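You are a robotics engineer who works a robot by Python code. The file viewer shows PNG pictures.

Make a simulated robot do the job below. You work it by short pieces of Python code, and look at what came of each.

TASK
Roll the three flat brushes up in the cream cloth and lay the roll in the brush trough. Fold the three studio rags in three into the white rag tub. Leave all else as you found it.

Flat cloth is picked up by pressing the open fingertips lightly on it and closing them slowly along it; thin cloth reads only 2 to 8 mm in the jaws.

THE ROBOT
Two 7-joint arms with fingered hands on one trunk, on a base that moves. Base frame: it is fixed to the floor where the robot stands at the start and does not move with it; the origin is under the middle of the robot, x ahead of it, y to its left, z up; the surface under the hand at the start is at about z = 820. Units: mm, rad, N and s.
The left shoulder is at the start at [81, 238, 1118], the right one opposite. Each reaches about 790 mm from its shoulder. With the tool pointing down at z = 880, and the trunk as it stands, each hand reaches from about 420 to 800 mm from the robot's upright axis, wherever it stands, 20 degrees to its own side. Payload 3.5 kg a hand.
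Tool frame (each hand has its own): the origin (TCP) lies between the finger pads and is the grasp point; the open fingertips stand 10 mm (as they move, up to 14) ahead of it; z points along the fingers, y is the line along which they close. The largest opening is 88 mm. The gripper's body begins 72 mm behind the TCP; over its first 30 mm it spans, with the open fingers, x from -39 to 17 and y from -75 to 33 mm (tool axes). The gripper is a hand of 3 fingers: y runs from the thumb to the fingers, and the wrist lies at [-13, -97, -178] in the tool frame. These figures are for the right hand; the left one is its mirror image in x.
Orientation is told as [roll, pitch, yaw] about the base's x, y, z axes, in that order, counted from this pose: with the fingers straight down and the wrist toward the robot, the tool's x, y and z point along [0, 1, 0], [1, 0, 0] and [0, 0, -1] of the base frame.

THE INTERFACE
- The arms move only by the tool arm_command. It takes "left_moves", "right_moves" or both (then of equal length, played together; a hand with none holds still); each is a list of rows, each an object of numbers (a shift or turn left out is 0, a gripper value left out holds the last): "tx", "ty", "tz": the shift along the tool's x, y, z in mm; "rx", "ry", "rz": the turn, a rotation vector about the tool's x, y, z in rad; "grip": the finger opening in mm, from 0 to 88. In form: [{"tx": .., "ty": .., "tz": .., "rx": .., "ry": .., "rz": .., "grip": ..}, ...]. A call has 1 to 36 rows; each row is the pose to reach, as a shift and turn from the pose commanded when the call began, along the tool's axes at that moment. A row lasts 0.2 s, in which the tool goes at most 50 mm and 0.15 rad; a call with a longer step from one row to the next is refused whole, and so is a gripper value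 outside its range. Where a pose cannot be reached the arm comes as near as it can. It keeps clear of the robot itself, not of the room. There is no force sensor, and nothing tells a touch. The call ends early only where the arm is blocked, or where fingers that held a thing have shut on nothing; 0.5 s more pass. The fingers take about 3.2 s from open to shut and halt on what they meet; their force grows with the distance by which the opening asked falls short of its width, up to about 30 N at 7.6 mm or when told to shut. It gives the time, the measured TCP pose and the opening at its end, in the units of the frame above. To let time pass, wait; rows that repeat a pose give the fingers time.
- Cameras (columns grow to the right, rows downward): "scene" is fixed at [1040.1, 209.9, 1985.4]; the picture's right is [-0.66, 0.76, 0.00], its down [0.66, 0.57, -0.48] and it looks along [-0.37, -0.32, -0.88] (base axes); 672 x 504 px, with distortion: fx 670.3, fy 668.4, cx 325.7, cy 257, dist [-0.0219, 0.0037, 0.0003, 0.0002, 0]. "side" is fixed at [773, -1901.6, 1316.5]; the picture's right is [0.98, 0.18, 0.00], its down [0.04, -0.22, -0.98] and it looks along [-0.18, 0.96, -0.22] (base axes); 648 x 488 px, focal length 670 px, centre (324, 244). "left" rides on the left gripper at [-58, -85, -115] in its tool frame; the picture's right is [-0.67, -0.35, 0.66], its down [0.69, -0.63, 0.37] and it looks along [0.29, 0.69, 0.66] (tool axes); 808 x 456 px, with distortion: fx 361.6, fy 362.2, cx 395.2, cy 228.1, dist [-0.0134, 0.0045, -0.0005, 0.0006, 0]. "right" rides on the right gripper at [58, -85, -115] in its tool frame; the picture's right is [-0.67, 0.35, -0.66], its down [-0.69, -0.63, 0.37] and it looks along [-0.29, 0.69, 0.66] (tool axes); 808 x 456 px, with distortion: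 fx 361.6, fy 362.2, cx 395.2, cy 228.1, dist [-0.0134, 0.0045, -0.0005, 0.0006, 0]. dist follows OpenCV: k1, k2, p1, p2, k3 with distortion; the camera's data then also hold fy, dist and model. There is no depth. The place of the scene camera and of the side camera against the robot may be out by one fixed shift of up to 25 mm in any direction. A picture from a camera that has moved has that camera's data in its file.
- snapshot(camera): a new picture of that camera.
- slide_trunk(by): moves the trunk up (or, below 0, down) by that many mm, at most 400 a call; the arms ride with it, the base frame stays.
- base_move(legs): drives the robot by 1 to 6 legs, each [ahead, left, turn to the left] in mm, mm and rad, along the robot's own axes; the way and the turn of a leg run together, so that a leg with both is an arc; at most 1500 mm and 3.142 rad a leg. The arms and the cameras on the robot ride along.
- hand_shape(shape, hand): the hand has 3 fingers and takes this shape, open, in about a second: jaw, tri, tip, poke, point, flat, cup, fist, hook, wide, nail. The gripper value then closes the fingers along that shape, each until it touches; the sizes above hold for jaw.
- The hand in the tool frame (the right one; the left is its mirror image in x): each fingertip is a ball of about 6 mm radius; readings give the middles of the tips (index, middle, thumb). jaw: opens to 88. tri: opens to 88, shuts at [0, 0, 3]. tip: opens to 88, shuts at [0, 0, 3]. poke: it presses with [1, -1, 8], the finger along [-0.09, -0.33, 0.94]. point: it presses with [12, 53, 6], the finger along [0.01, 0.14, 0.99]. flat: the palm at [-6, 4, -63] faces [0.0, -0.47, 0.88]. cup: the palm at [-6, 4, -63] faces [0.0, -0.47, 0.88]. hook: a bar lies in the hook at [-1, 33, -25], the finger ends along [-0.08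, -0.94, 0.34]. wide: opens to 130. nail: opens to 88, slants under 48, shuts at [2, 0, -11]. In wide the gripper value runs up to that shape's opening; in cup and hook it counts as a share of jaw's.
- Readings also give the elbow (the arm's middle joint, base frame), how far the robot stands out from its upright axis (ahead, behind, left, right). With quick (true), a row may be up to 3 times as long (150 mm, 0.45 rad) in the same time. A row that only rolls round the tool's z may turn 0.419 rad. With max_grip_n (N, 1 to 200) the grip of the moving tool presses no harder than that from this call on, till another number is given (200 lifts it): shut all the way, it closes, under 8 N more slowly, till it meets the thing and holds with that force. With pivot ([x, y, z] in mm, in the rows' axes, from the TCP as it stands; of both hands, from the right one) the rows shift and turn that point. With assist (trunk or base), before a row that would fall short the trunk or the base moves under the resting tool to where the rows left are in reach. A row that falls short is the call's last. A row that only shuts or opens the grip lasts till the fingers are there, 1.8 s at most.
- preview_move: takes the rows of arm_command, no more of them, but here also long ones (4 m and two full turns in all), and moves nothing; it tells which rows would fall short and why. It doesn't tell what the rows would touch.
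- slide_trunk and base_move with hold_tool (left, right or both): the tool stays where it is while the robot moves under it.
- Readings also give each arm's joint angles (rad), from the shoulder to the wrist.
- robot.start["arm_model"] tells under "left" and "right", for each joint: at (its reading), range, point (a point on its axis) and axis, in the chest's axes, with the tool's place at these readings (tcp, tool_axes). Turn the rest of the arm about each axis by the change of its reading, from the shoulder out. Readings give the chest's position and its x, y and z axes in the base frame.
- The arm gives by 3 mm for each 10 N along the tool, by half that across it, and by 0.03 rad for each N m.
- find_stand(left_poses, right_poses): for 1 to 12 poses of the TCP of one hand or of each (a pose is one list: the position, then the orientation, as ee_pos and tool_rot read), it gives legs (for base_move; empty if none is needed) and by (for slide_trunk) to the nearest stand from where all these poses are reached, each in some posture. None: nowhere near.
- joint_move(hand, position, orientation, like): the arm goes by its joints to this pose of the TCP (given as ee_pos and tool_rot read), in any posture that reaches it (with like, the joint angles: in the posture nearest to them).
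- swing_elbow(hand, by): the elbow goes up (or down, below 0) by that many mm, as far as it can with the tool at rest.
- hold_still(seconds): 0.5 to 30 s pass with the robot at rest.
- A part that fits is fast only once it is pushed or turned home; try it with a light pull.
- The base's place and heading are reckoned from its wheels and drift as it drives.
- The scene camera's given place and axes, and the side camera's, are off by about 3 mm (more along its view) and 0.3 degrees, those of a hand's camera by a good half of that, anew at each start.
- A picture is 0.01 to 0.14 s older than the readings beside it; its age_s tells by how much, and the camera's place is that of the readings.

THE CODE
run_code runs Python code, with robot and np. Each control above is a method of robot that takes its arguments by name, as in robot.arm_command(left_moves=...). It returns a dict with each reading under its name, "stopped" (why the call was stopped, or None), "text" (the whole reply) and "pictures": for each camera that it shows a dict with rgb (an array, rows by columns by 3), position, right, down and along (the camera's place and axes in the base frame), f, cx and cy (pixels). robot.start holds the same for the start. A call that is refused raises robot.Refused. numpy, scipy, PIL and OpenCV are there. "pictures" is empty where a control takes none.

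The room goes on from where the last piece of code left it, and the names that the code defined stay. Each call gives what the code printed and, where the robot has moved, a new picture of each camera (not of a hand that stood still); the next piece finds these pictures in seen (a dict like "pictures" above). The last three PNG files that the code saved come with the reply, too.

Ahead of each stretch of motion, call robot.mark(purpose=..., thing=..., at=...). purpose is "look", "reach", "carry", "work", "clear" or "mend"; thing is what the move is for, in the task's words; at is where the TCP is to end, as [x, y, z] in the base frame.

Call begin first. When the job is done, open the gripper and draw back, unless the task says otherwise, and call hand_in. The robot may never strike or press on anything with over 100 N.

Request:
begin()

```text
The code runs in /workdir/runs/start0.
t: 0.0
left_ee_pos: [549.2, 112.5, 989.6]
left_tool_rot: [0.003, 0.002, 0.002]
left_gripper_width: 87.6
left_shape: jaw
left_fingertips: [[-5.1, 47.9, 2.1], [9.2, 50.2, 3.6], [-0.5, -50.6, 1.4]]
left_joint angles: [1.014, -0.03, 0.012, 1.901, 1.162, -2.873, 1.504]
left_elbow: [308.0, 182.0, 926.0]
right_ee_pos: [485.1, -310.6, 1128.1]
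right_tool_rot: [0.002, 0.002, 0.0]
right_gripper_width: 87.6
right_shape: jaw
right_fingertips: [[4.7, 49.2, 2.6], [-9.3, 49.7, 2.3], [0.5, -50.5, 1.1]]
right_joint angles: [1.588, 1.67, -0.881, 2.026, 2.061, -1.686, 1.323]
right_elbow: [184.0, -506.0, 1217.0]
trunk travel left (down, up): [-197.0, 258.0]
robot x, y, heading: [0.5, -0.7, -0.002]
stands out: [610.0, 230.0, 310.0, 580.0]
chest position: [26.7, -1.4, 1118.0]
chest axes: [[0.9839, 0.0002, -0.1787], [0.0, 1.0, 0.0013], [0.1787, -0.0012, 0.9839]]
at 0 s; pictures: scene, right, left, side
```

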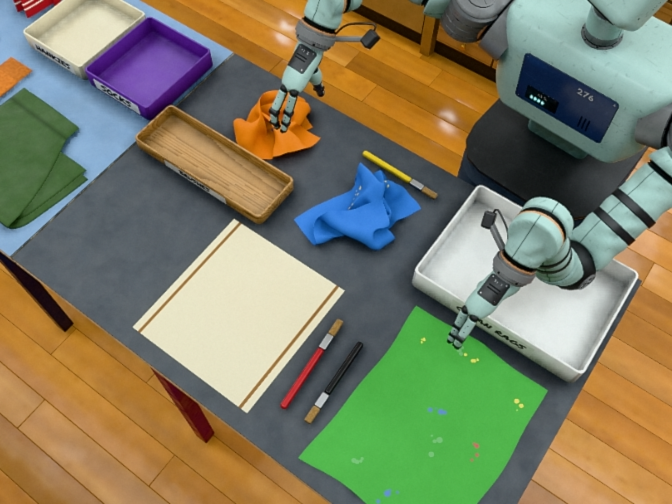

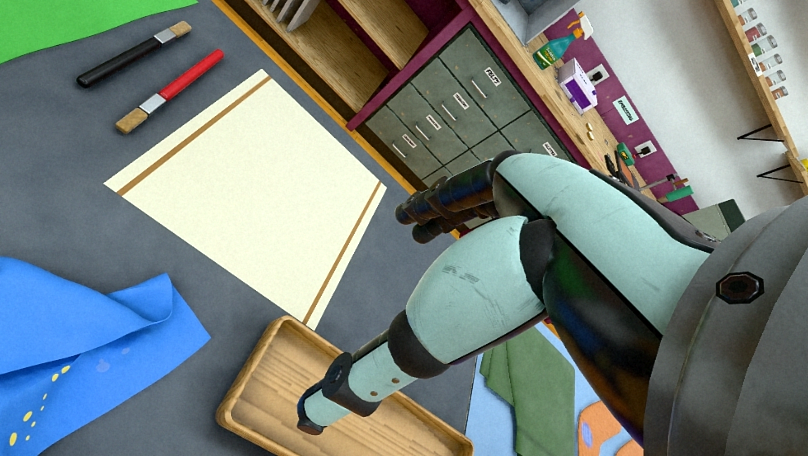

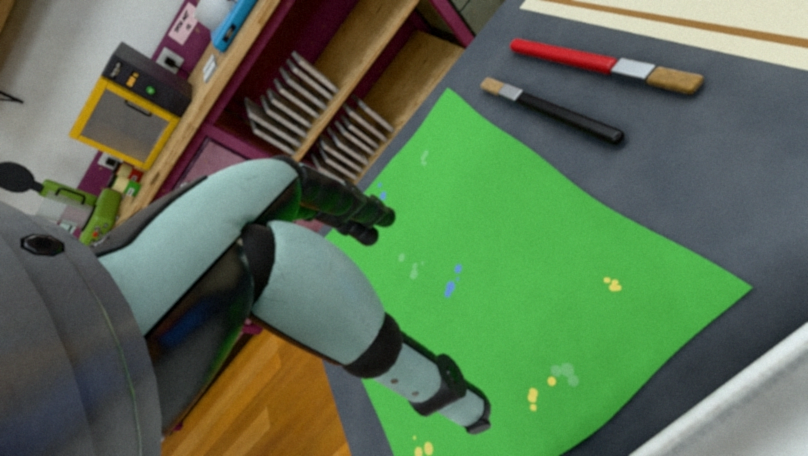

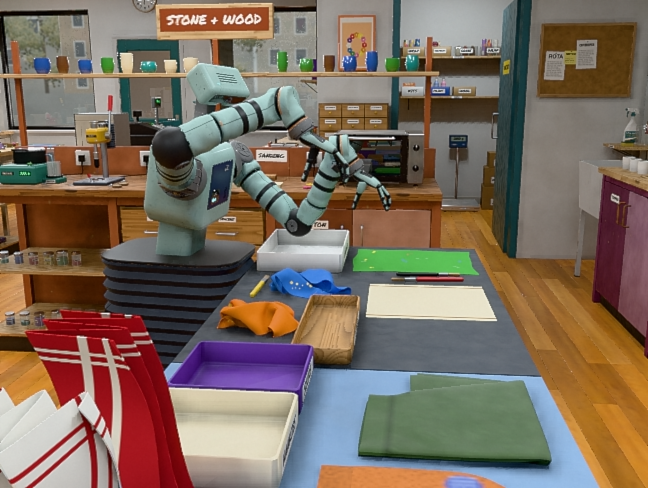

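```python
import numpy as np, cv2, json
from PIL import Image
S=robot.start
print(S.keys())
for k,p in S['pictures'].items():
    print(k,{a:(b if a!='rgb' else b.shape) for a,b in p.items()})
print(S['arm_model'])
def save(name,img,scale=1,crop=None):
    if crop is not None:
        x0,y0,x1,y1=crop; img=img[y0:y1,x0:x1]
    im=cv2.resize(img,None,fx=scale,fy=scale,interpolation=cv2.INTER_CUBIC)
    Image.fromarray(im).save(name)
save('scene0.png',S['pictures']['scene']['rgb'],2.5)
save('side0.png',S['pictures']['side']['rgb'],3,(150,180,600,488))
print([m for m in dir(robot) if not m.startswith('_')])
```

```text
dict_keys(['stopped', 'text', 't', 'left_ee_pos', 'left_tool_rot', 'left_gripper_width', 'left_shape', 'left_fingertips', 'left_joint angles', 'left_elbow', 'right_ee_pos', 'right_tool_rot', 'right_gripper_width', 'right_shape', 'right_fingertips', 'right_joint angles', 'right_elbow', 'trunk travel left (down, up)', 'robot x, y, heading', 'stands out', 'chest position', 'chest axes', 'pictures', 'arm_model'])
scene {'position': array([1040.1,  209.9, 1985.4]), 'right': array([-0.6551,  0.7556,  0.    ]), 'down': array([ 0.6614,  0.5735, -0.4834]), 'along': array([-0.3652, -0.3166, -0.8754]), 'f': 670.3, 'cx': 325.7, 'cy': 257.0, 'fy': 668.4, 'dist': array([-0.0219,  0.0037,  0.0003,  0.0002,  0.    ]), 'model': 'radial', 'age_s': 0.04, 'rgb': (504, 672, 3)}
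right {'position': array([ 399.3, -253. , 1244.3]), 'right': array([ 0.3491, -0.6713,  0.6539]), 'down': array([-0.6301, -0.6847, -0.3663]), 'along': array([ 0.6936, -0.2841, -0.6619]), 'f': 361.6, 'cx': 395.2, 'cy': 228.1, 'fy': 362.2, 'dist': array([-0.0134,  0.0045, -0.0005,  0.0006,  0.    ]), 'model': 'radial', 'age_s': 0.028, 'rgb': (456, 808, 3)}
left {'position': array([ 464.8,   53.9, 1104.7]), 'right': array([-0.3485, -0.6678, -0.6577]), 'down': array([-0.6317,  0.6858, -0.3617]), 'along': array([ 0.6925,  0.2894, -0.6608]), 'f': 361.6, 'cx': 395.2, 'cy': 228.1, 'fy': 362.2, 'dist': array([-0.0134,  0.0045, -0.0005,  0.0006,  0.    ]), 'model': 'radial', 'age_s': 0.024, 'rgb': (456, 808, 3)}
side {'position': array([  773. , -1901.6,  1316.5]), 'right': array([0.9835, 0.1808, 0.    ]), 'down': array([ 0.0397, -0.2157, -0.9756]), 'along': array([-0.1764,  0.9596, -0.2193]), 'f': 670.4, 'cx': 324.0, 'cy': 244.0, 'age_s': 0.065, 'rgb': (488, 648, 3)}
{'left': {'at': [1.01473, -0.02897, 0.01204, 1.90154, 1.16169, -2.87264, 1.50378], 'range': [[-1.15192, 2.96706], [-0.40143, 2.56563], [-2.56563, 2.56563], [0.03491, 2.51327], [-2.86234, 2.86234], [-2.86234, 2.86234], [-3.00197, 3.00197]], 'point': [[36.1, 174.4, 0.5], [53.0, 239.0, 9.5], [125.8, 224.4, -42.0], [310.9, 183.4, -138.6], [359.7, 160.9, -59.1], [406.0, 127.3, 126.7], [446.4, 127.4, 89.4]], 'axis': [[0.0008, -0.9557, -0.2943], [0.525, -0.2501, 0.8135], [-0.8057, 0.162, 0.5698], [-0.2679, -0.9575, -0.1066], [-0.2381, 0.173, -0.9557], [-0.9531, -0.0601, -0.2968], [-0.7356, -0.0025, 0.6774]], 'slides': [False, False, False, False, False, False, False], 'tcp': [533.3, 115.0, -30.8], 'tool_axes': [[-0.0025, 1.0, 0.001], [0.9837, 0.0023, 0.1798], [0.1798, 0.0015, -0.9837]]}, 'right': {'at': [1.58895, 1.6708, -0.88191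, 2.02545, 2.06141, -1.68599, 1.32226], 'range': [[-1.15192, 2.96706], [-0.40143, 2.56563], [-2.56563, 2.56563], [0.03491, 2.51327], [-2.86234, 2.86234], [-2.86234, 2.86234], [-3.00197, 3.00197]], 'point': [[36.1, -171.6, 0.9], [55.9, -233.0, 20.4], [73.7, -317.4, 47.1], [136.8, -504.7, 125.9], [204.5, -459.3, 176.5], [317.4, -320.3, 252.1], [357.9, -320.3, 214.8]], 'axis': [[-0.0012, -0.955, 0.2967], [0.0213, -0.2967, -0.9547], [0.1974, -0.9349, 0.2949], [-0.6395, 0.1052, 0.7616], [0.5808, 0.7151, 0.3889], [0.9361, -0.2131, 0.2797], [0.7363, -0.0008, -0.6767]], 'slides': [False, False, False, False, False, False, False], 'tcp': [444.8, -307.7, 94.7], 'tool_axes': [[0.0003, 1.0, -0.0008], [0.9835, -0.0002, 0.1808], [0.1808, -0.0008, -0.9835]]}}
['Refused', 'start']
at 0 s; pictures: scene0.png, side0.png
```

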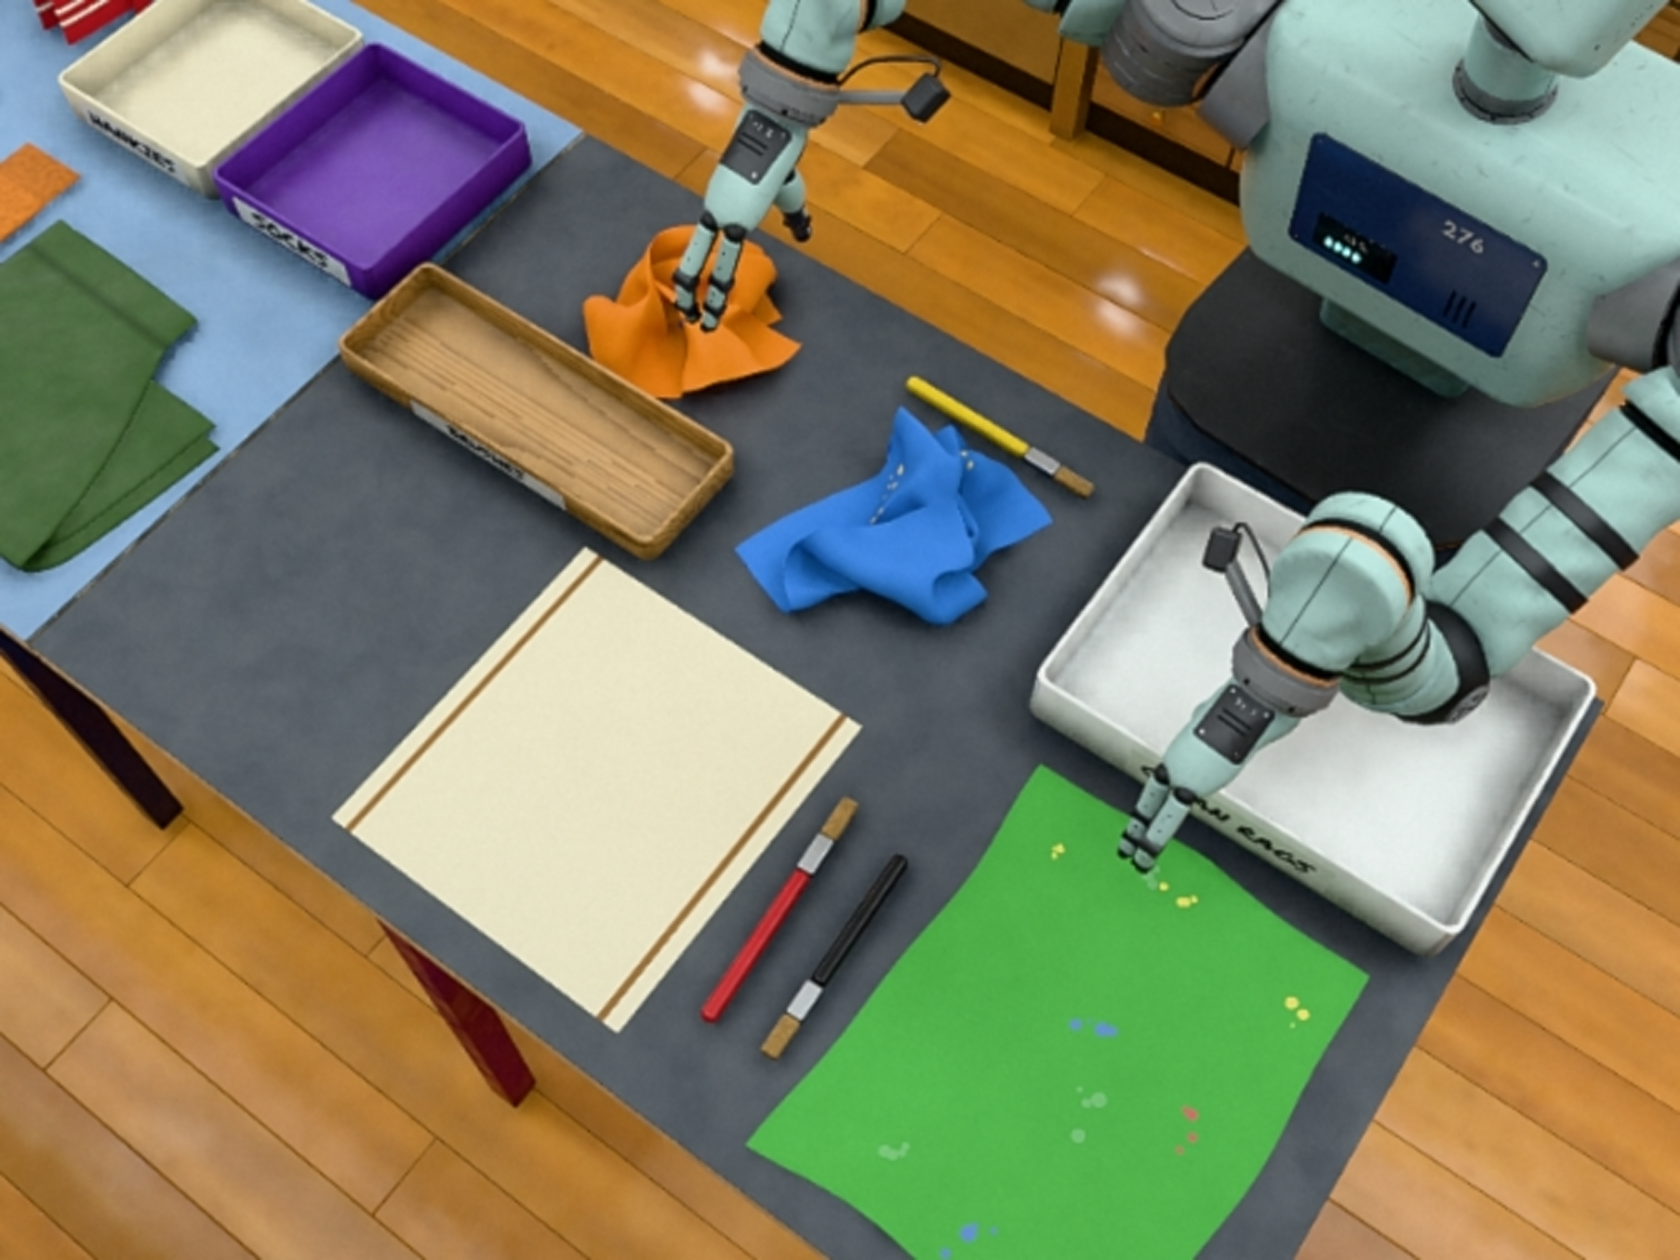

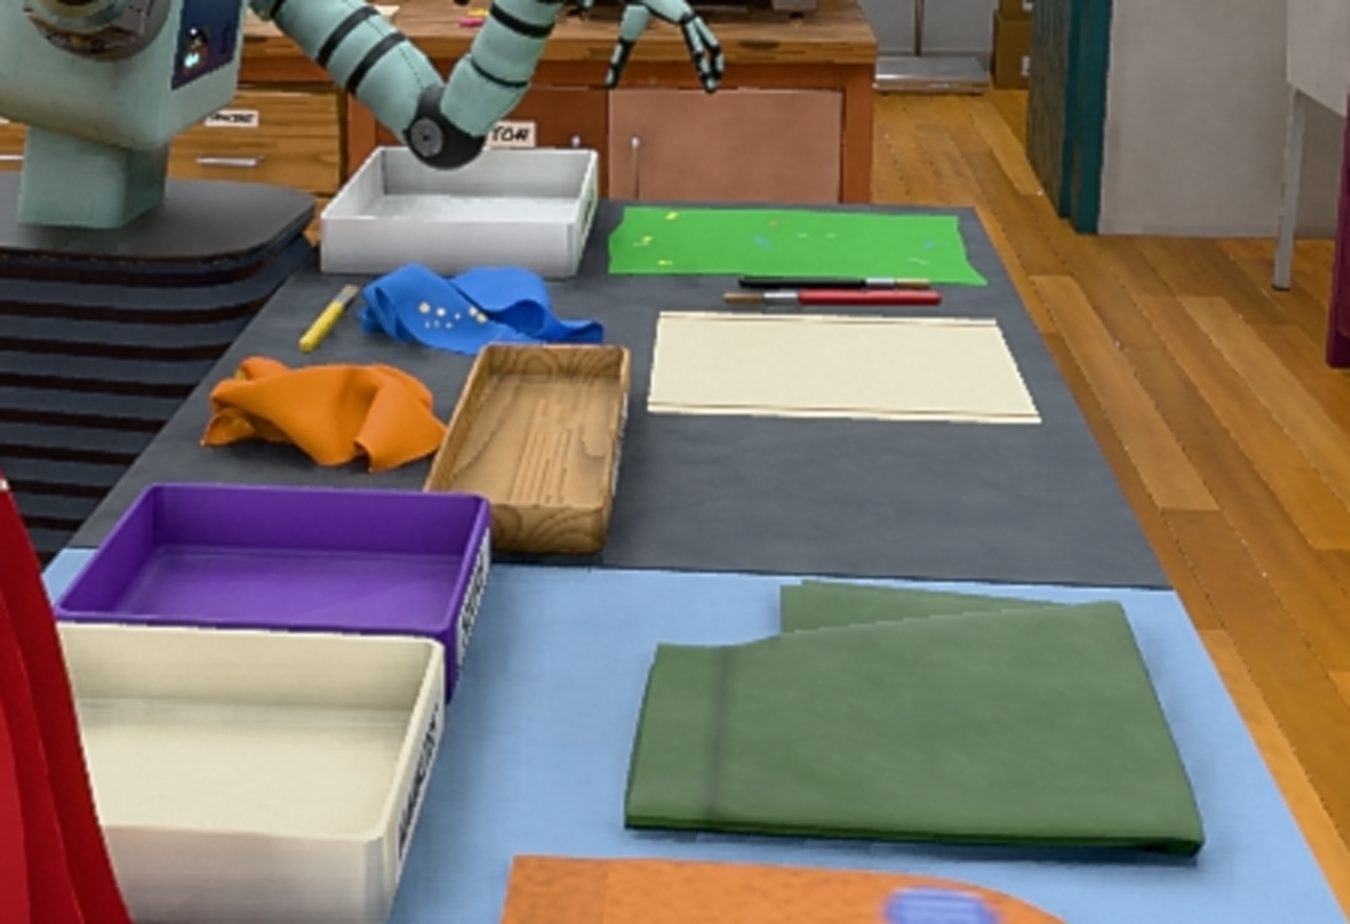

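```python
from scipy.spatial.transform import Rotation as Rot
def camK(p):
    K=np.array([[p['f'],0,p['cx']],[0,p.get('fy',p['f']),p['cy']],[0,0,1.]])
    d=np.array(p.get('dist',np.zeros(5)),float)
    R=np.array([p['right'],p['down'],p['along']],float)
    return K,d,R,np.array(p['position'],float)
OFF={'scene':np.zeros(3),'side':np.zeros(3)}
def proj(p,X,off=0):
    K,d,R,C=camK(p); X=np.atleast_2d(np.array(X,float))
    Y=(X-C-off)@R.T
    x=Y[:,0]/Y[:,2]; y=Y[:,1]/Y[:,2]
    r2=x*x+y*y; k=1+d[0]*r2+d[1]*r2*r2+d[4]*r2**3
    xd=x*k+2*d[2]*x*y+d[3]*(r2+2*x*x); yd=y*k+d[2]*(r2+2*y*y)+2*d[3]*x*y
    uv=np.c_[K[0,0]*xd+K[0,2],K[1,1]*yd+K[1,2]]
    uv[Y[:,2]<=1]=-1e4
    return uv
def ray(p,uv,off=0):
    K,d,R,C=camK(p)
    n=cv2.undistortPoints(np.array(uv,float).reshape(-1,1,2),K,d).reshape(-1,2)
    v=np.c_[n,np.ones(len(n))]@R
    return C+off,v/np.linalg.norm(v,axis=1,keepdims=True)
def onz(p,uv,z=820,off=0):
    C,v=ray(p,uv,off); t=(z-C[2])/v[:,2]
    return C+v*t[:,None]
def tri(obs):
    A=np.zeros((3,3));b=np.zeros(3);L=[]
    for o in obs:
        C,v=ray(o[0],[o[1]],o[2] if len(o)>2 else 0);v=v[0]
        M=np.eye(3)-np.outer(v,v);A+=M;b+=M@C;L.append((C,M))
    X=np.linalg.solve(A,b)
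    return X,[float(np.linalg.norm(M@(X-C))) for C,M in L]
def ortho(p,xr=(150,950),yr=(-750,550),z=820,s=1.2,off=0,grid=50,name=None):
    # picture: up = +x, left = +y
    W=int((yr[1]-yr[0])*s);H=int((xr[1]-xr[0])*s)
    yy=yr[1]-(np.arange(W)+.5)/s; xx=xr[1]-(np.arange(H)+.5)/s
    X,Y=np.meshgrid(xx,yy,indexing='ij')
    uv=proj(p,np.c_[X.ravel(),Y.ravel(),np.full(X.size,z)],off).astype(np.float32)
    im=cv2.remap(p['rgb'],uv[:,0].reshape(H,W),uv[:,1].reshape(H,W),cv2.INTER_CUBIC)
    if grid:
        ov=im.copy()
        for x in range(int(np.ceil(xr[0]/grid)*grid),int(xr[1])+1,grid):
            r=int((xr[1]-x)*s); cv2.line(ov,(0,r),(W,r),(255,255,255),1)
        for y in range(int(np.ceil(yr[0]/grid)*grid),int(yr[1])+1,grid):
            c=int((yr[1]-y)*s); cv2.line(ov,(c,0),(c,H),(255,255,255),1)
        im=cv2.addWeighted(im,.75,ov,.25,0)
        for x in range(int(np.ceil(xr[0]/grid)*grid),int(xr[1])+1,grid):
            r=int((xr[1]-x)*s); cv2.putText(im,str(x),(2,r-2),0,.42,(255,0,255),1,cv2.LINE_AA)
        for y in range(int(np.ceil(yr[0]/grid)*grid),int(yr[1])+1,grid):
            c=int((yr[1]-y)*s); cv2.putText(im,str(y),(c+2,12),0,.42,(255,0,255),1,cv2.LINE_AA)
    if name: Image.fromarray(im).save(name)
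    return im
P0=S['pictures']
ortho(P0['scene'],name='o_scene.png')
ortho(P0['right'],name='o_right.png')
ortho(P0['left'],name='o_left.png');
```

```text
at 0 s; pictures: o_scene.png, o_right.png, o_left.png
```

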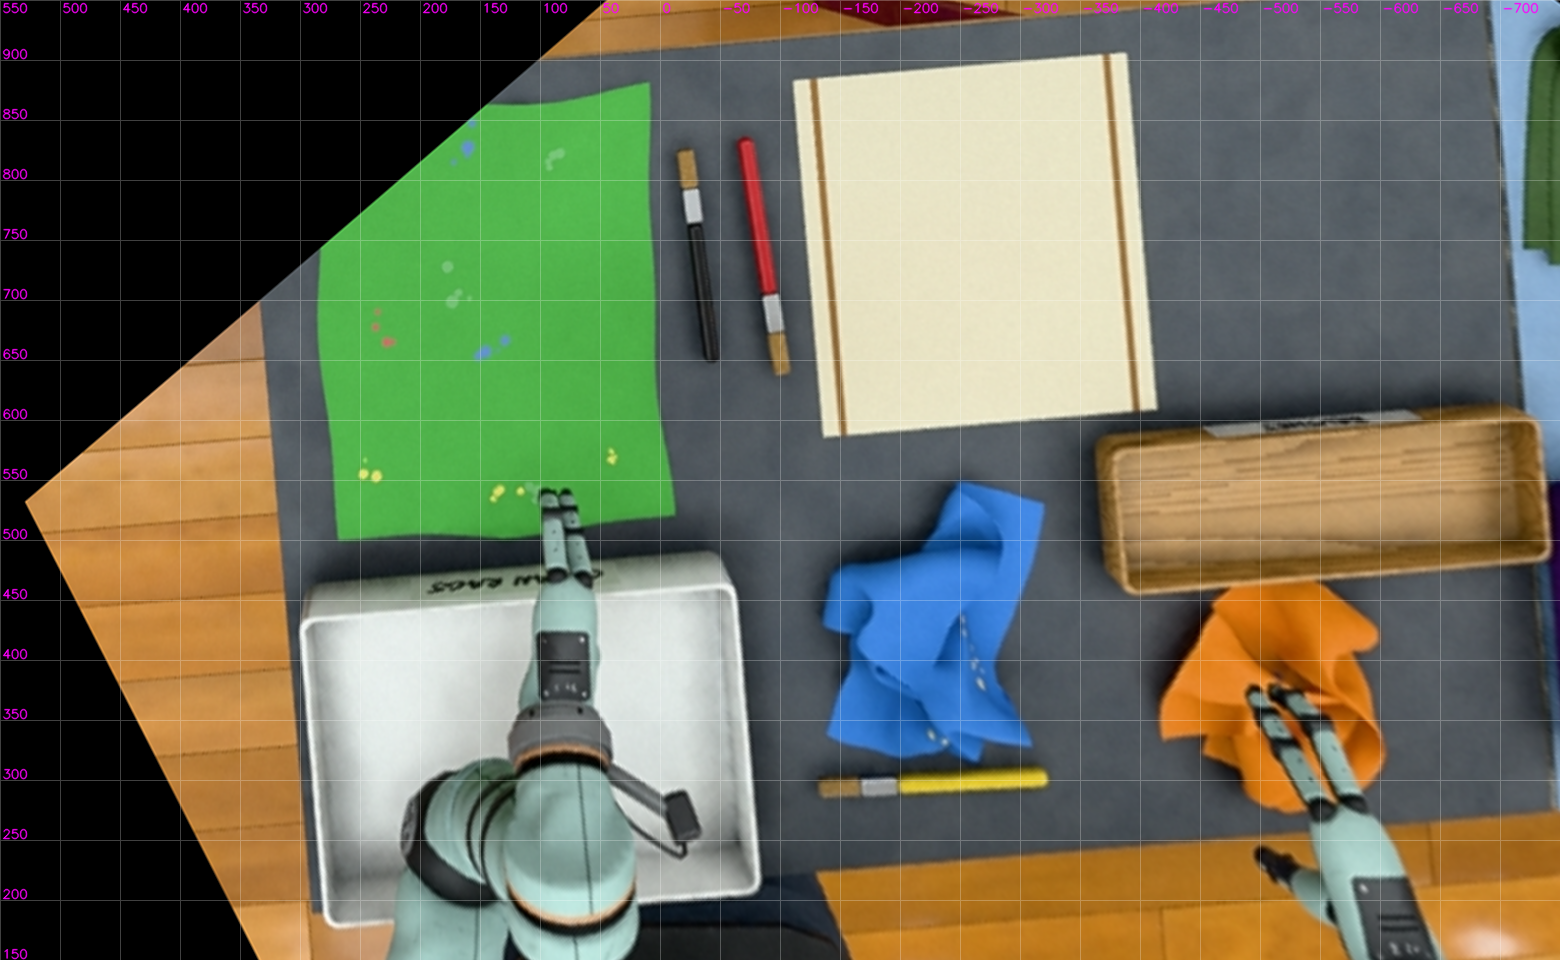

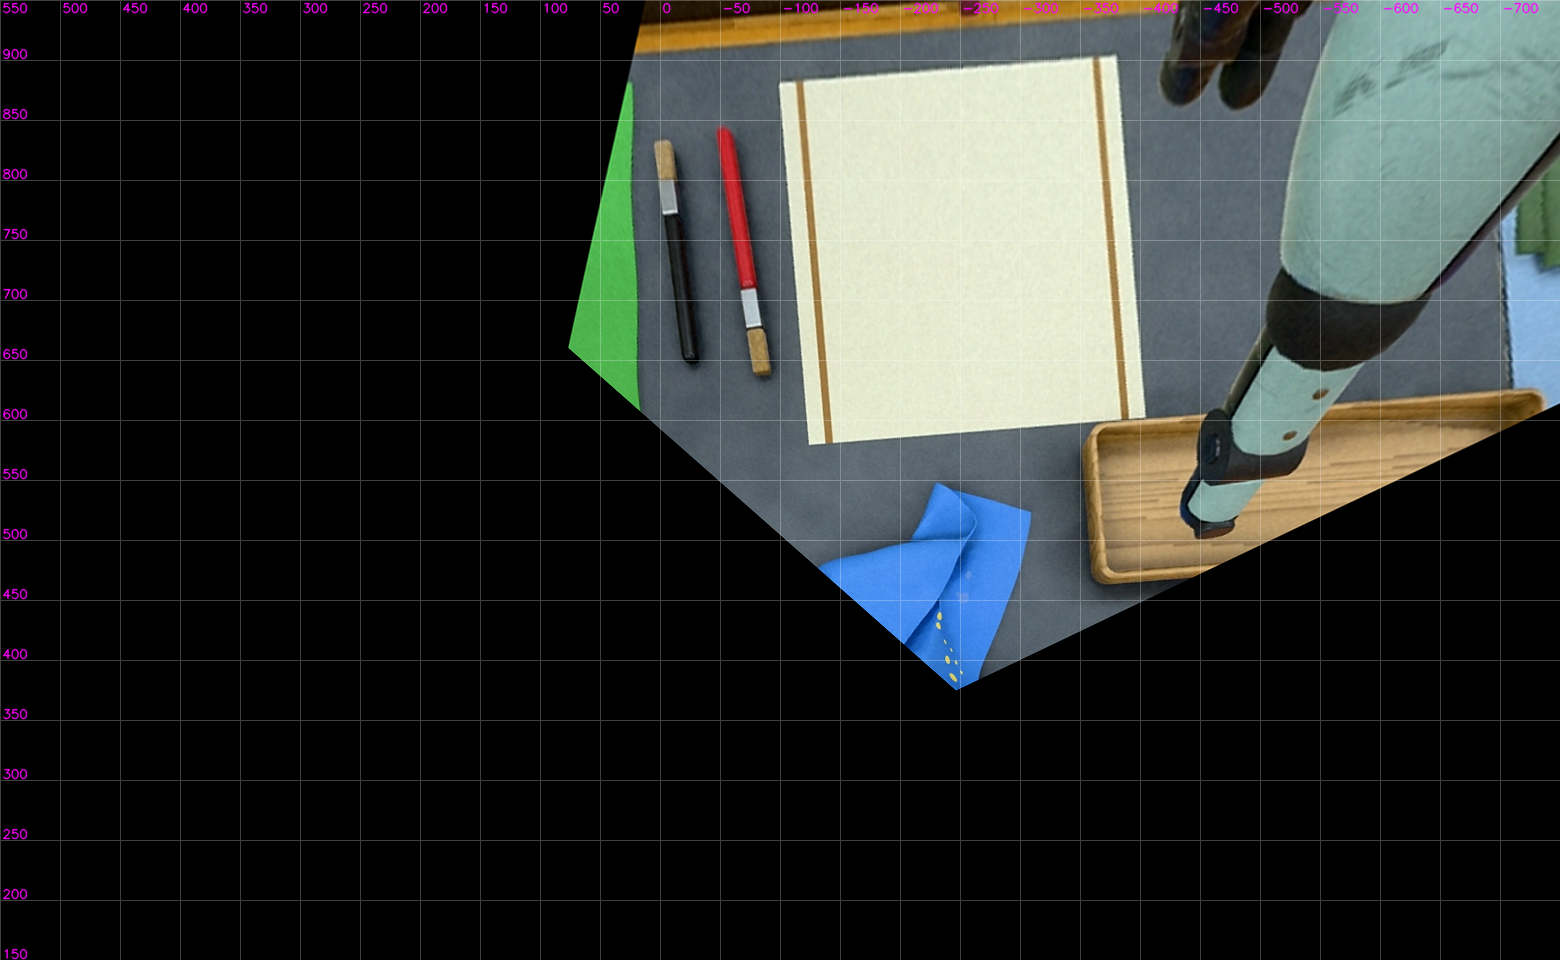

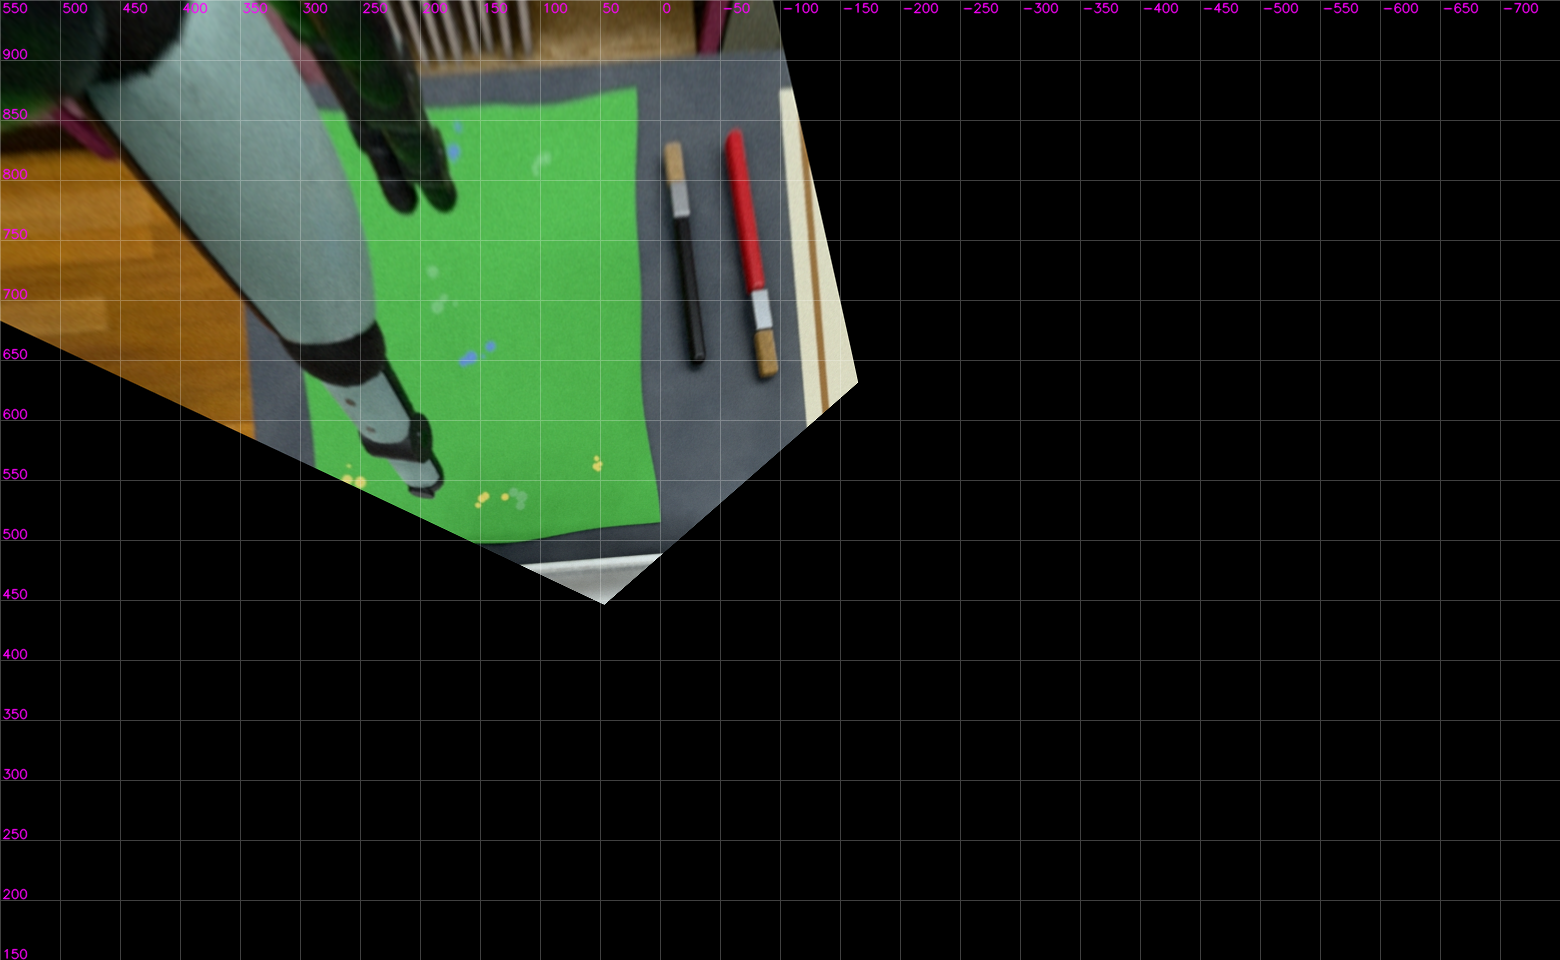

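```python
def zoom(p,crop,scale,name=None,grid=20,pts=None):
    x0,y0,x1,y1=crop
    img=p['rgb'] if isinstance(p,dict) else p
    im=cv2.resize(img[y0:y1,x0:x1],None,fx=scale,fy=scale,interpolation=cv2.INTER_CUBIC)
    if grid:
        for x in range((x0+grid-1)//grid*grid,x1,grid):
            c=int((x-x0+.5)*scale); cv2.line(im,(c,0),(c,8),(255,0,255),1); cv2.putText(im,str(x),(c-10,20),0,.4,(255,0,255),1,cv2.LINE_AA)
            for y in range((y0+grid-1)//grid*grid,y1,grid):
                r=int((y-y0+.5)*scale); cv2.circle(im,(c,r),1,(255,0,255),-1)
        for y in range((y0+grid-1)//grid*grid,y1,grid):
            r=int((y-y0+.5)*scale); cv2.line(im,(0,r),(8,r),(255,0,255),1); cv2.putText(im,str(y),(10,r+4),0,.4,(255,0,255),1,cv2.LINE_AA)
    if pts is not None:
        for u,v in pts: cv2.circle(im,(int((u-x0+.5)*scale),int((v-y0+.5)*scale)),4,(255,0,0),1)
    if name: Image.fromarray(im).save(name)
    return im
def corner(p,uv,w=4):
    g=cv2.cvtColor(p['rgb'],cv2.COLOR_RGB2GRAY).astype(np.float32)
    c=np.array([[uv]],np.float32)
    cv2.cornerSubPix(g,c,(w,w),(-1,-1),(cv2.TERM_CRITERIA_EPS+cv2.TERM_CRITERIA_COUNT,50,.001))
    return c[0,0].astype(float)
F={'creamFL':{'scene':(247.5,412.5),'right':(262,68),'left':(520,8),'side':(481,286)},
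   'creamNL':{'scene':(344.5,290.5),'right':(103,183),'side':(370,284)},
   'creamFR':{'scene':(132.5,327),'right':(387,187),'side':(497,320.5)},
   'creamNR':{'scene':(234.5,219),'side':(366,317)},
   'greenFR':{'scene':(298.5,457.5),'left':(448,88),'right':(199,2),'side':(479,274.5)},
   'greenNR':{'scene':(416.5,305.5),'left':(752,288),'side':(353,271)},
   'greenNL':{'scene':(547.5,390.5),'side':(358,249)},
   'blueA':{'scene':(294,220),'right':(211,338)}}
for k,d in F.items():
    for c in d:
        if c!='side': d[c]=corner(P0[c],d[c],3)
    print(k,{c:(np.round(d[c],1).tolist(),np.round(onz(P0[c],[d[c]],821)[0][:2],1).tolist()) for c in d})
zoom(P0['scene'],(220,70,450,270),6,'z1.png')
zoom(P0['side'],(200,220,420,380),7,'z2.png');
```

```text
creamFL {'scene': ([246.5, 412.7], [882.9, -110.9]), 'right': ([261.3, 68.1], [879.7, -99.6]), 'left': ([519.0, 7.7], [873.4, -99.2]), 'side': ([481, 286], [872.7, -155.1])}
creamNL {'scene': ([344.3, 290.3], [586.5, -135.8]), 'right': ([102.6, 182.9], [578.9, -124.3]), 'side': ([370, 284], [582.8, -189.0])}
creamFR {'scene': ([132.1, 326.6], [906.0, -388.1]), 'right': ([386.5, 187.3], [902.4, -379.9]), 'side': ([497.0, 320.5], [895.8, -430.4])}
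creamNR {'scene': ([233.7, 218.3], [609.2, -413.5]), 'side': ([366, 317], [604.9, -459.5])}
greenFR {'scene': ([297.7, 457.5], [881.5, 9.1]), 'left': ([446.9, 87.2], [875.3, 20.0]), 'right': ([197.5, 1.8], [879.0, 23.1]), 'side': ([479.0, 274.5], [872.2, -38.3])}
greenNR {'scene': ([416.0, 305.2], [521.1, -12.0]), 'left': ([752.0, 287.3], [514.7, 0.0]), 'side': ([353, 271], [519.6, -64.5])}
greenNL {'scene': ([547.4, 389.9], [500.1, 267.9]), 'side': ([358, 249], [497.0, 213.5])}
blueA {'scene': ([293.4, 219.3], [530.8, -319.2]), 'right': ([210.7, 337.1], [523.0, -309.1])}
at 0 s; pictures: z1.png, z2.png
```

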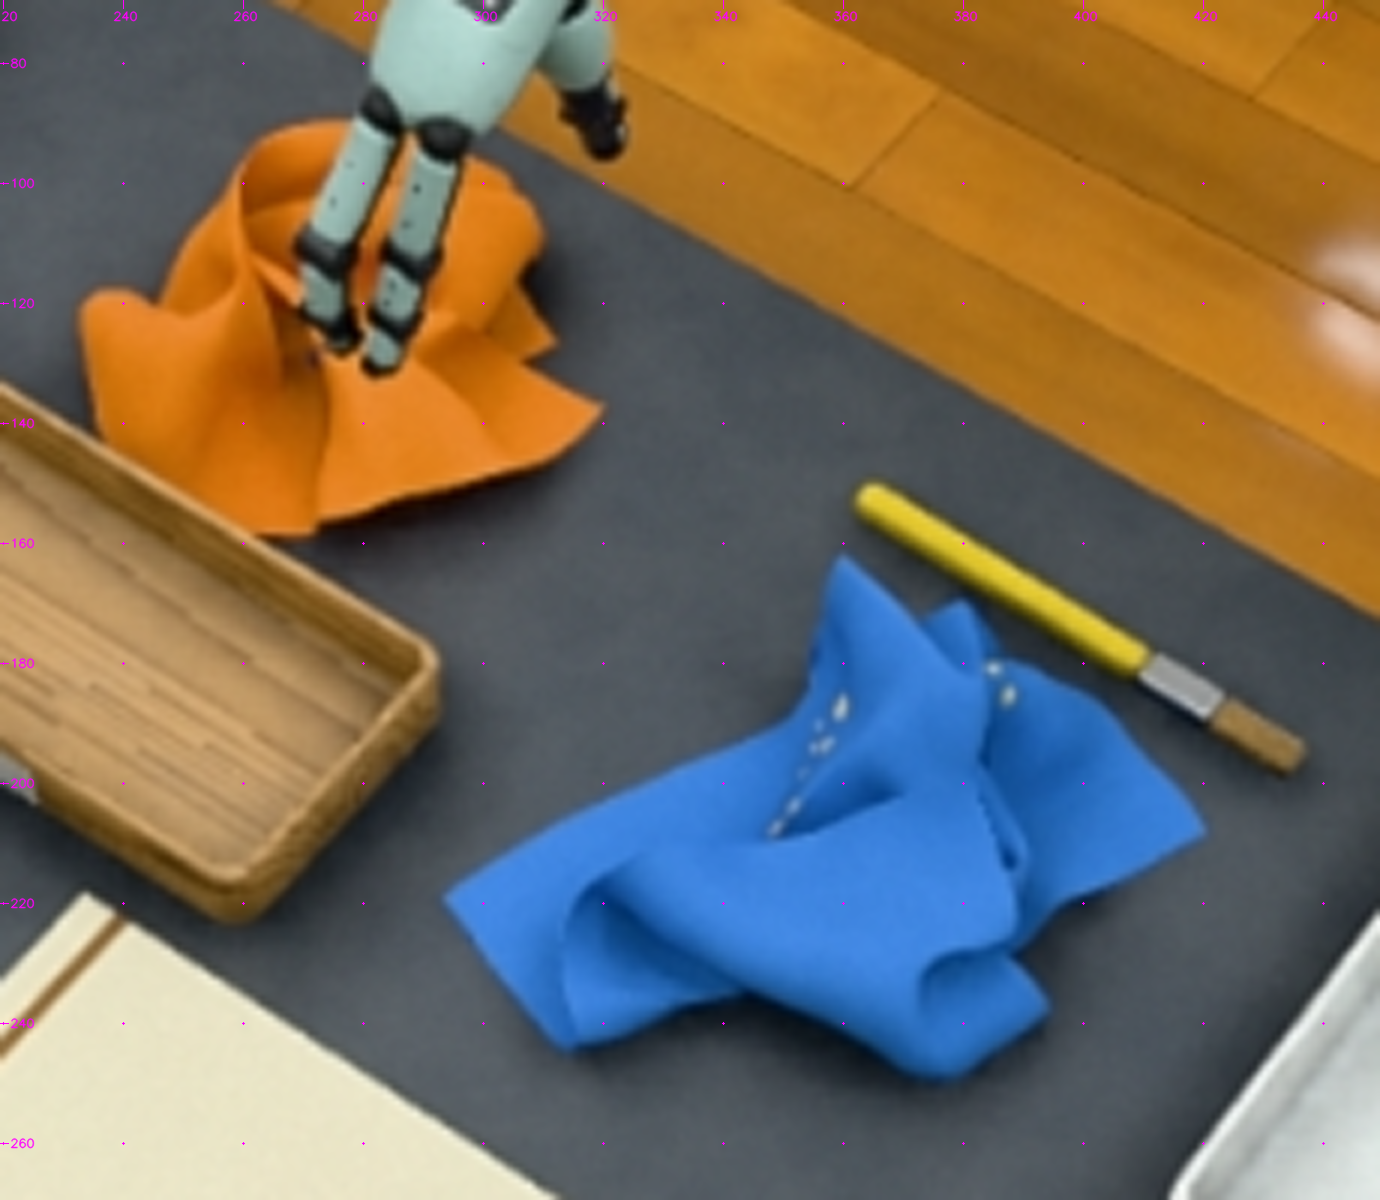

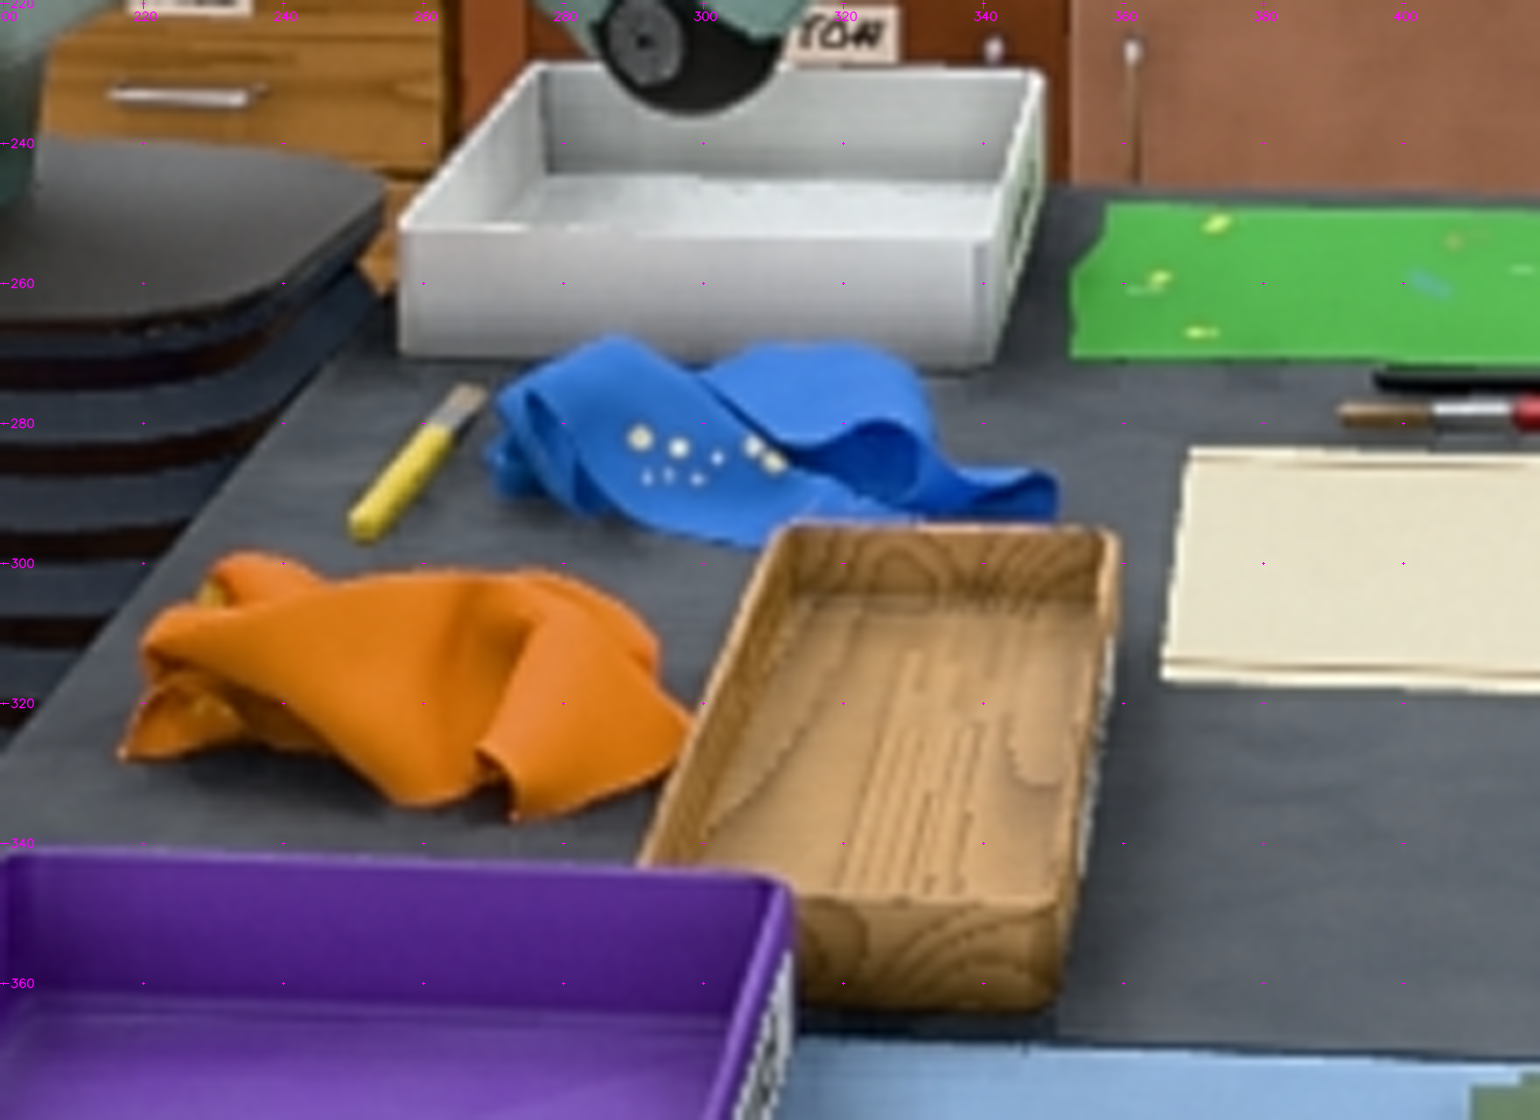

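```python
R0=np.array([[0,1,0],[1,0,0],[0,0,-1.]]).T
def Rm(rpy): return Rot.from_euler('xyz',rpy).as_matrix()@R0
def rpy_of(R): return Rot.from_matrix(R@R0.T).as_euler('xyz')
def tips(st,h):
    return np.array(st[h+'_ee_pos'])+np.array(st[h+'_fingertips'])@Rm(st[h+'_tool_rot']).T
T=np.r_[tips(S,'left'),tips(S,'right')]
print(T)
print(proj(P0['scene'],T)); print(proj(P0['side'],T))
a=zoom(P0['scene'],(430,300,490,360),10,None,10,proj(P0['scene'],T))
b=zoom(P0['scene'],(265,80,335,140),10,None,10,proj(P0['scene'],T))
Image.fromarray(np.hstack([a,b])).save('z1.png')
zoom(P0['side'],(285,140,405,220),10,'z2.png',10,proj(P0['side'],T));
```

```text
[[ 597.10576518  107.50212441  987.38891377]
 [ 599.37423295  121.81112561  985.92722337]
 [ 498.59839101  111.9029979   988.29970904]
 [ 534.29472041 -305.8948094  1125.41101044]
 [ 534.79526341 -319.8953814  1125.68200932]
 [ 434.59790301 -310.097801   1127.10200433]]
[[459.16582618 338.7454125 ]
 [465.53051016 345.58471115]
 [496.26673756 298.00239165]
 [290.19400612 126.82665857]
 [283.71699624 122.58027333]
 [327.91797301  90.44583807]]
[[386.79542931 204.63502436]
 [387.95585215 204.38297301]
 [354.75697106 203.16784542]
 [346.30313623 174.58654091]
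 [345.63881542 175.15957636]
 [305.44341259 173.21308506]]
at 0 s; pictures: z1.png, z2.png
```

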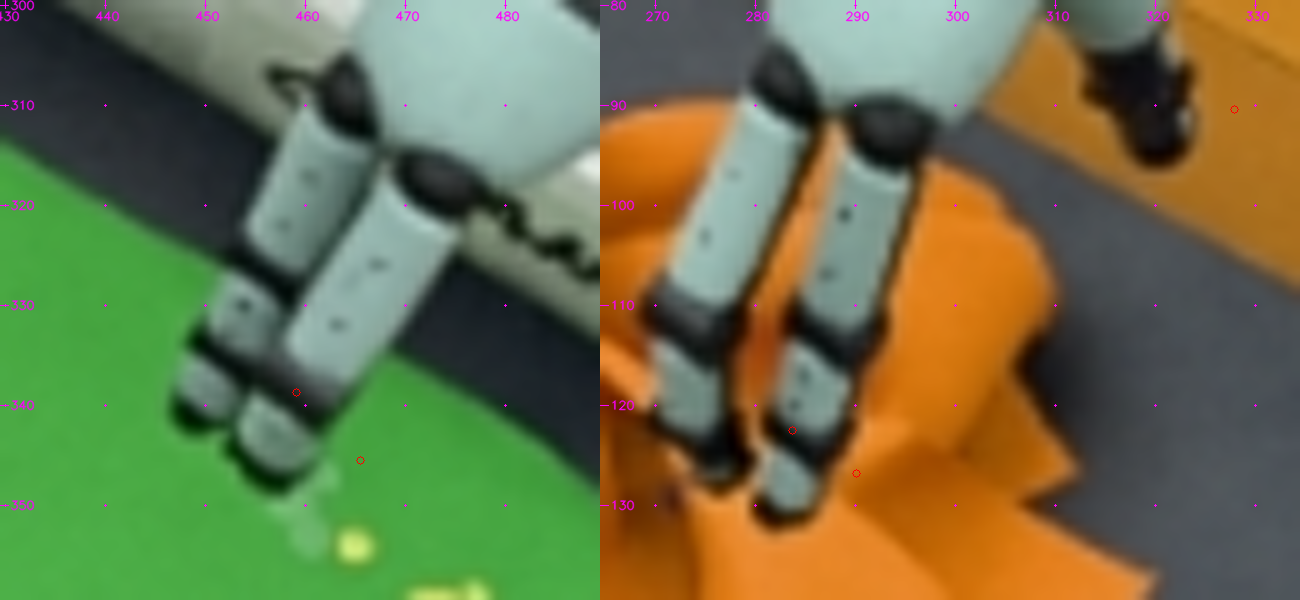

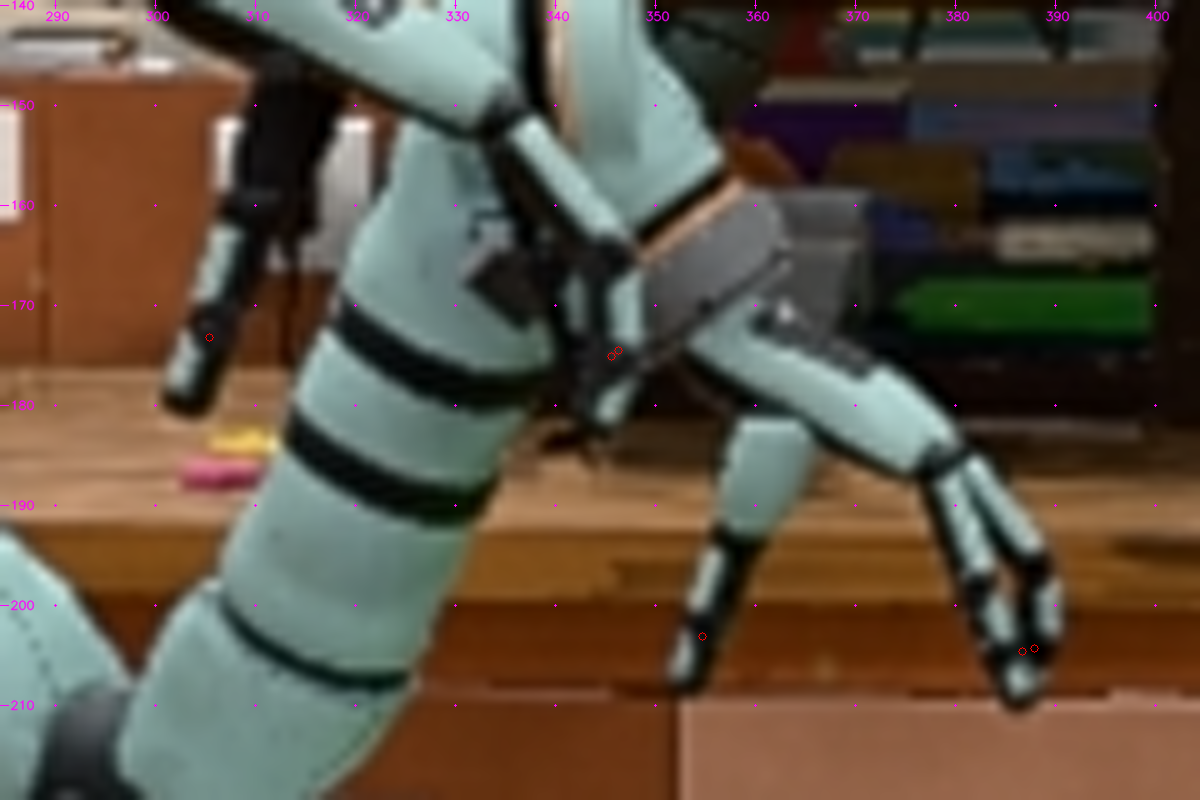

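```python
from scipy.optimize import least_squares
tipobs={'scene':{0:(450,339.5),1:(457,345.5),3:(283,128.5),4:(276.3,125),5:(320,92.8)},
        'side':{0:(386,208.3),2:(353.3,206.8),3:(344,180.8),5:(303,178.6)}}
keys=list(F)
def res(x):
    zt=x[0];o={'scene':x[1:4],'side':x[1:4]+x[4:7],'left':0,'right':0};r=[]
    rots={'scene':x[7:10],'side':x[10:13],'left':x[13:16],'right':x[16:19]}
    PP={}
    for c in rots:
        q=dict(P0[c]);Q=Rot.from_rotvec(rots[c]).as_matrix()
        for a in('right','down','along'): q[a]=Q@q[a]
        PP[c]=q
    for i,k in enumerate(keys):
        X=[x[19+2*i],x[20+2*i],zt]
        for c,uv in F[k].items(): r+=list((proj(PP[c],X,o[c])[0]-uv)/.7)
    for c in tipobs:
        for i,uv in tipobs[c].items(): r+=list((proj(PP[c],T[i],o[c])[0]-uv)/.8)
    r+=list(x[4:7]/5)+list(x[7:13]/.004)+list(x[13:19]/.0025)
    return r
x0=np.r_[821,np.zeros(18),np.concatenate([onz(P0['scene'],[F[k]['scene']])[0][:2] for k in keys])]
so=least_squares(res,x0,x_scale='jac');x=so.x
print(np.round(x[:7],1),np.round(x[7:19],4),np.round(np.std(so.fun),2))
print({k:np.round(x[19+2*i:21+2*i],1) for i,k in enumerate(keys)})
CAL={'scene':(x[1:4].copy(),x[7:10].copy()),'side':(x[1:4]+x[4:7],x[10:13].copy())}
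def fix(c,p):
    if c not in CAL or p.get('fixed'): return p
    q=dict(p);Q=Rot.from_rotvec(CAL[c][1]).as_matrix()
    for a in('right','down','along'): q[a]=Q@q[a]
    q['position']=p['position']+CAL[c][0];q['fixed']=True
    return q
def snap(c):
    r=robot.snapshot(camera=c); return fix(c,r['pictures'][c])
AM=S['arm_model']
def fk_chest(h,q,full=False):
    m=AM[h];R=np.eye(3);t=np.zeros(3);pts=[];axs=[]
    for i in range(7):
        p=np.array(m['point'][i]);a=np.array(m['axis'][i]);a=a/np.linalg.norm(a)
        pts.append(R@p+t);axs.append(R@a)
        Q=Rot.from_rotvec(a*(q[i]-m['at'][i])).as_matrix()
        t=R@(p-Q@p)+t;R=R@Q
    P=R@np.array(m['tcp'])+t;RT=R@np.array(m['tool_axes']).T
    return (P,RT,np.array(pts),np.array(axs)) if full else (P,RT)
def chest(st): return np.array(st['chest position']),np.array(st['chest axes']).T
for h in('left','right'):
    c,Rc=chest(S);P,RT,pts,axs=fk_chest(h,S[h+'_joint angles'],True)
    print(h,c+Rc@P,rpy_of(Rc@RT));print(np.round(c+pts@Rc.T))
r=robot.preview_move(right_moves=[dict(ty=250,tx=200,tz=290)])
print(r['text'])
print(robot.find_stand(right_poses=[[860,-100,828,0,0,0]])['text'])
print(robot.find_stand(right_poses=[[295,-215,828,0,0,0]])['text'])
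```

```text
[820.5  -6.2  11.4  11.5   4.8   3.5   1.5] [ 0.0006 -0.0021 -0.0011 -0.0009  0.0017 -0.0021 -0.0021 -0.0008 -0.0006
 -0.0028  0.0025 -0.0012] 0.55
{'creamFL': array([ 876.7, -101.4]), 'creamNL': array([ 577.9, -126. ]), 'creamFR': array([ 900.1, -381.6]), 'creamNR': array([ 601. , -406.7]), 'greenFR': array([876.2,  19.6]), 'greenNR': array([514.9,  -0.7]), 'greenNL': array([491.6, 281.1]), 'blueA': array([ 521.9, -310.6])}
left [545.73575353 113.42608085 992.02708679] [0.00235998 0.00041921 0.0017088 ]
[[  62.  173. 1112.]
 [  81.  238. 1118.]
 [ 143.  223. 1054.]
 [ 308.  182.  926.]
 [ 370.  159.  996.]
 [ 449.  126. 1170.]
 [ 482.  126. 1126.]]
right [ 481.27476815 -308.77013303 1131.09373934] [ 0.00063702 -0.00207827  0.00029126]
[[  62. -173. 1112.]
 [  85. -234. 1128.]
 [ 108. -319. 1151.]
 [ 184. -506. 1217.]
 [ 260. -461. 1254.]
 [ 384. -322. 1309.]
 [ 417. -322. 1265.]]
every row is in reach
right fingertips at the last pose, as now bent (base frame): [[783.0, -104.0, 838.0], [784.0, -118.0, 837.0], [684.0, -109.0, 839.0]]
legs: [[525.0, 525.0, 0.0]]
by: 0.0
legs: []
by: 100.0
at 0 s; pictures: scene, side
```

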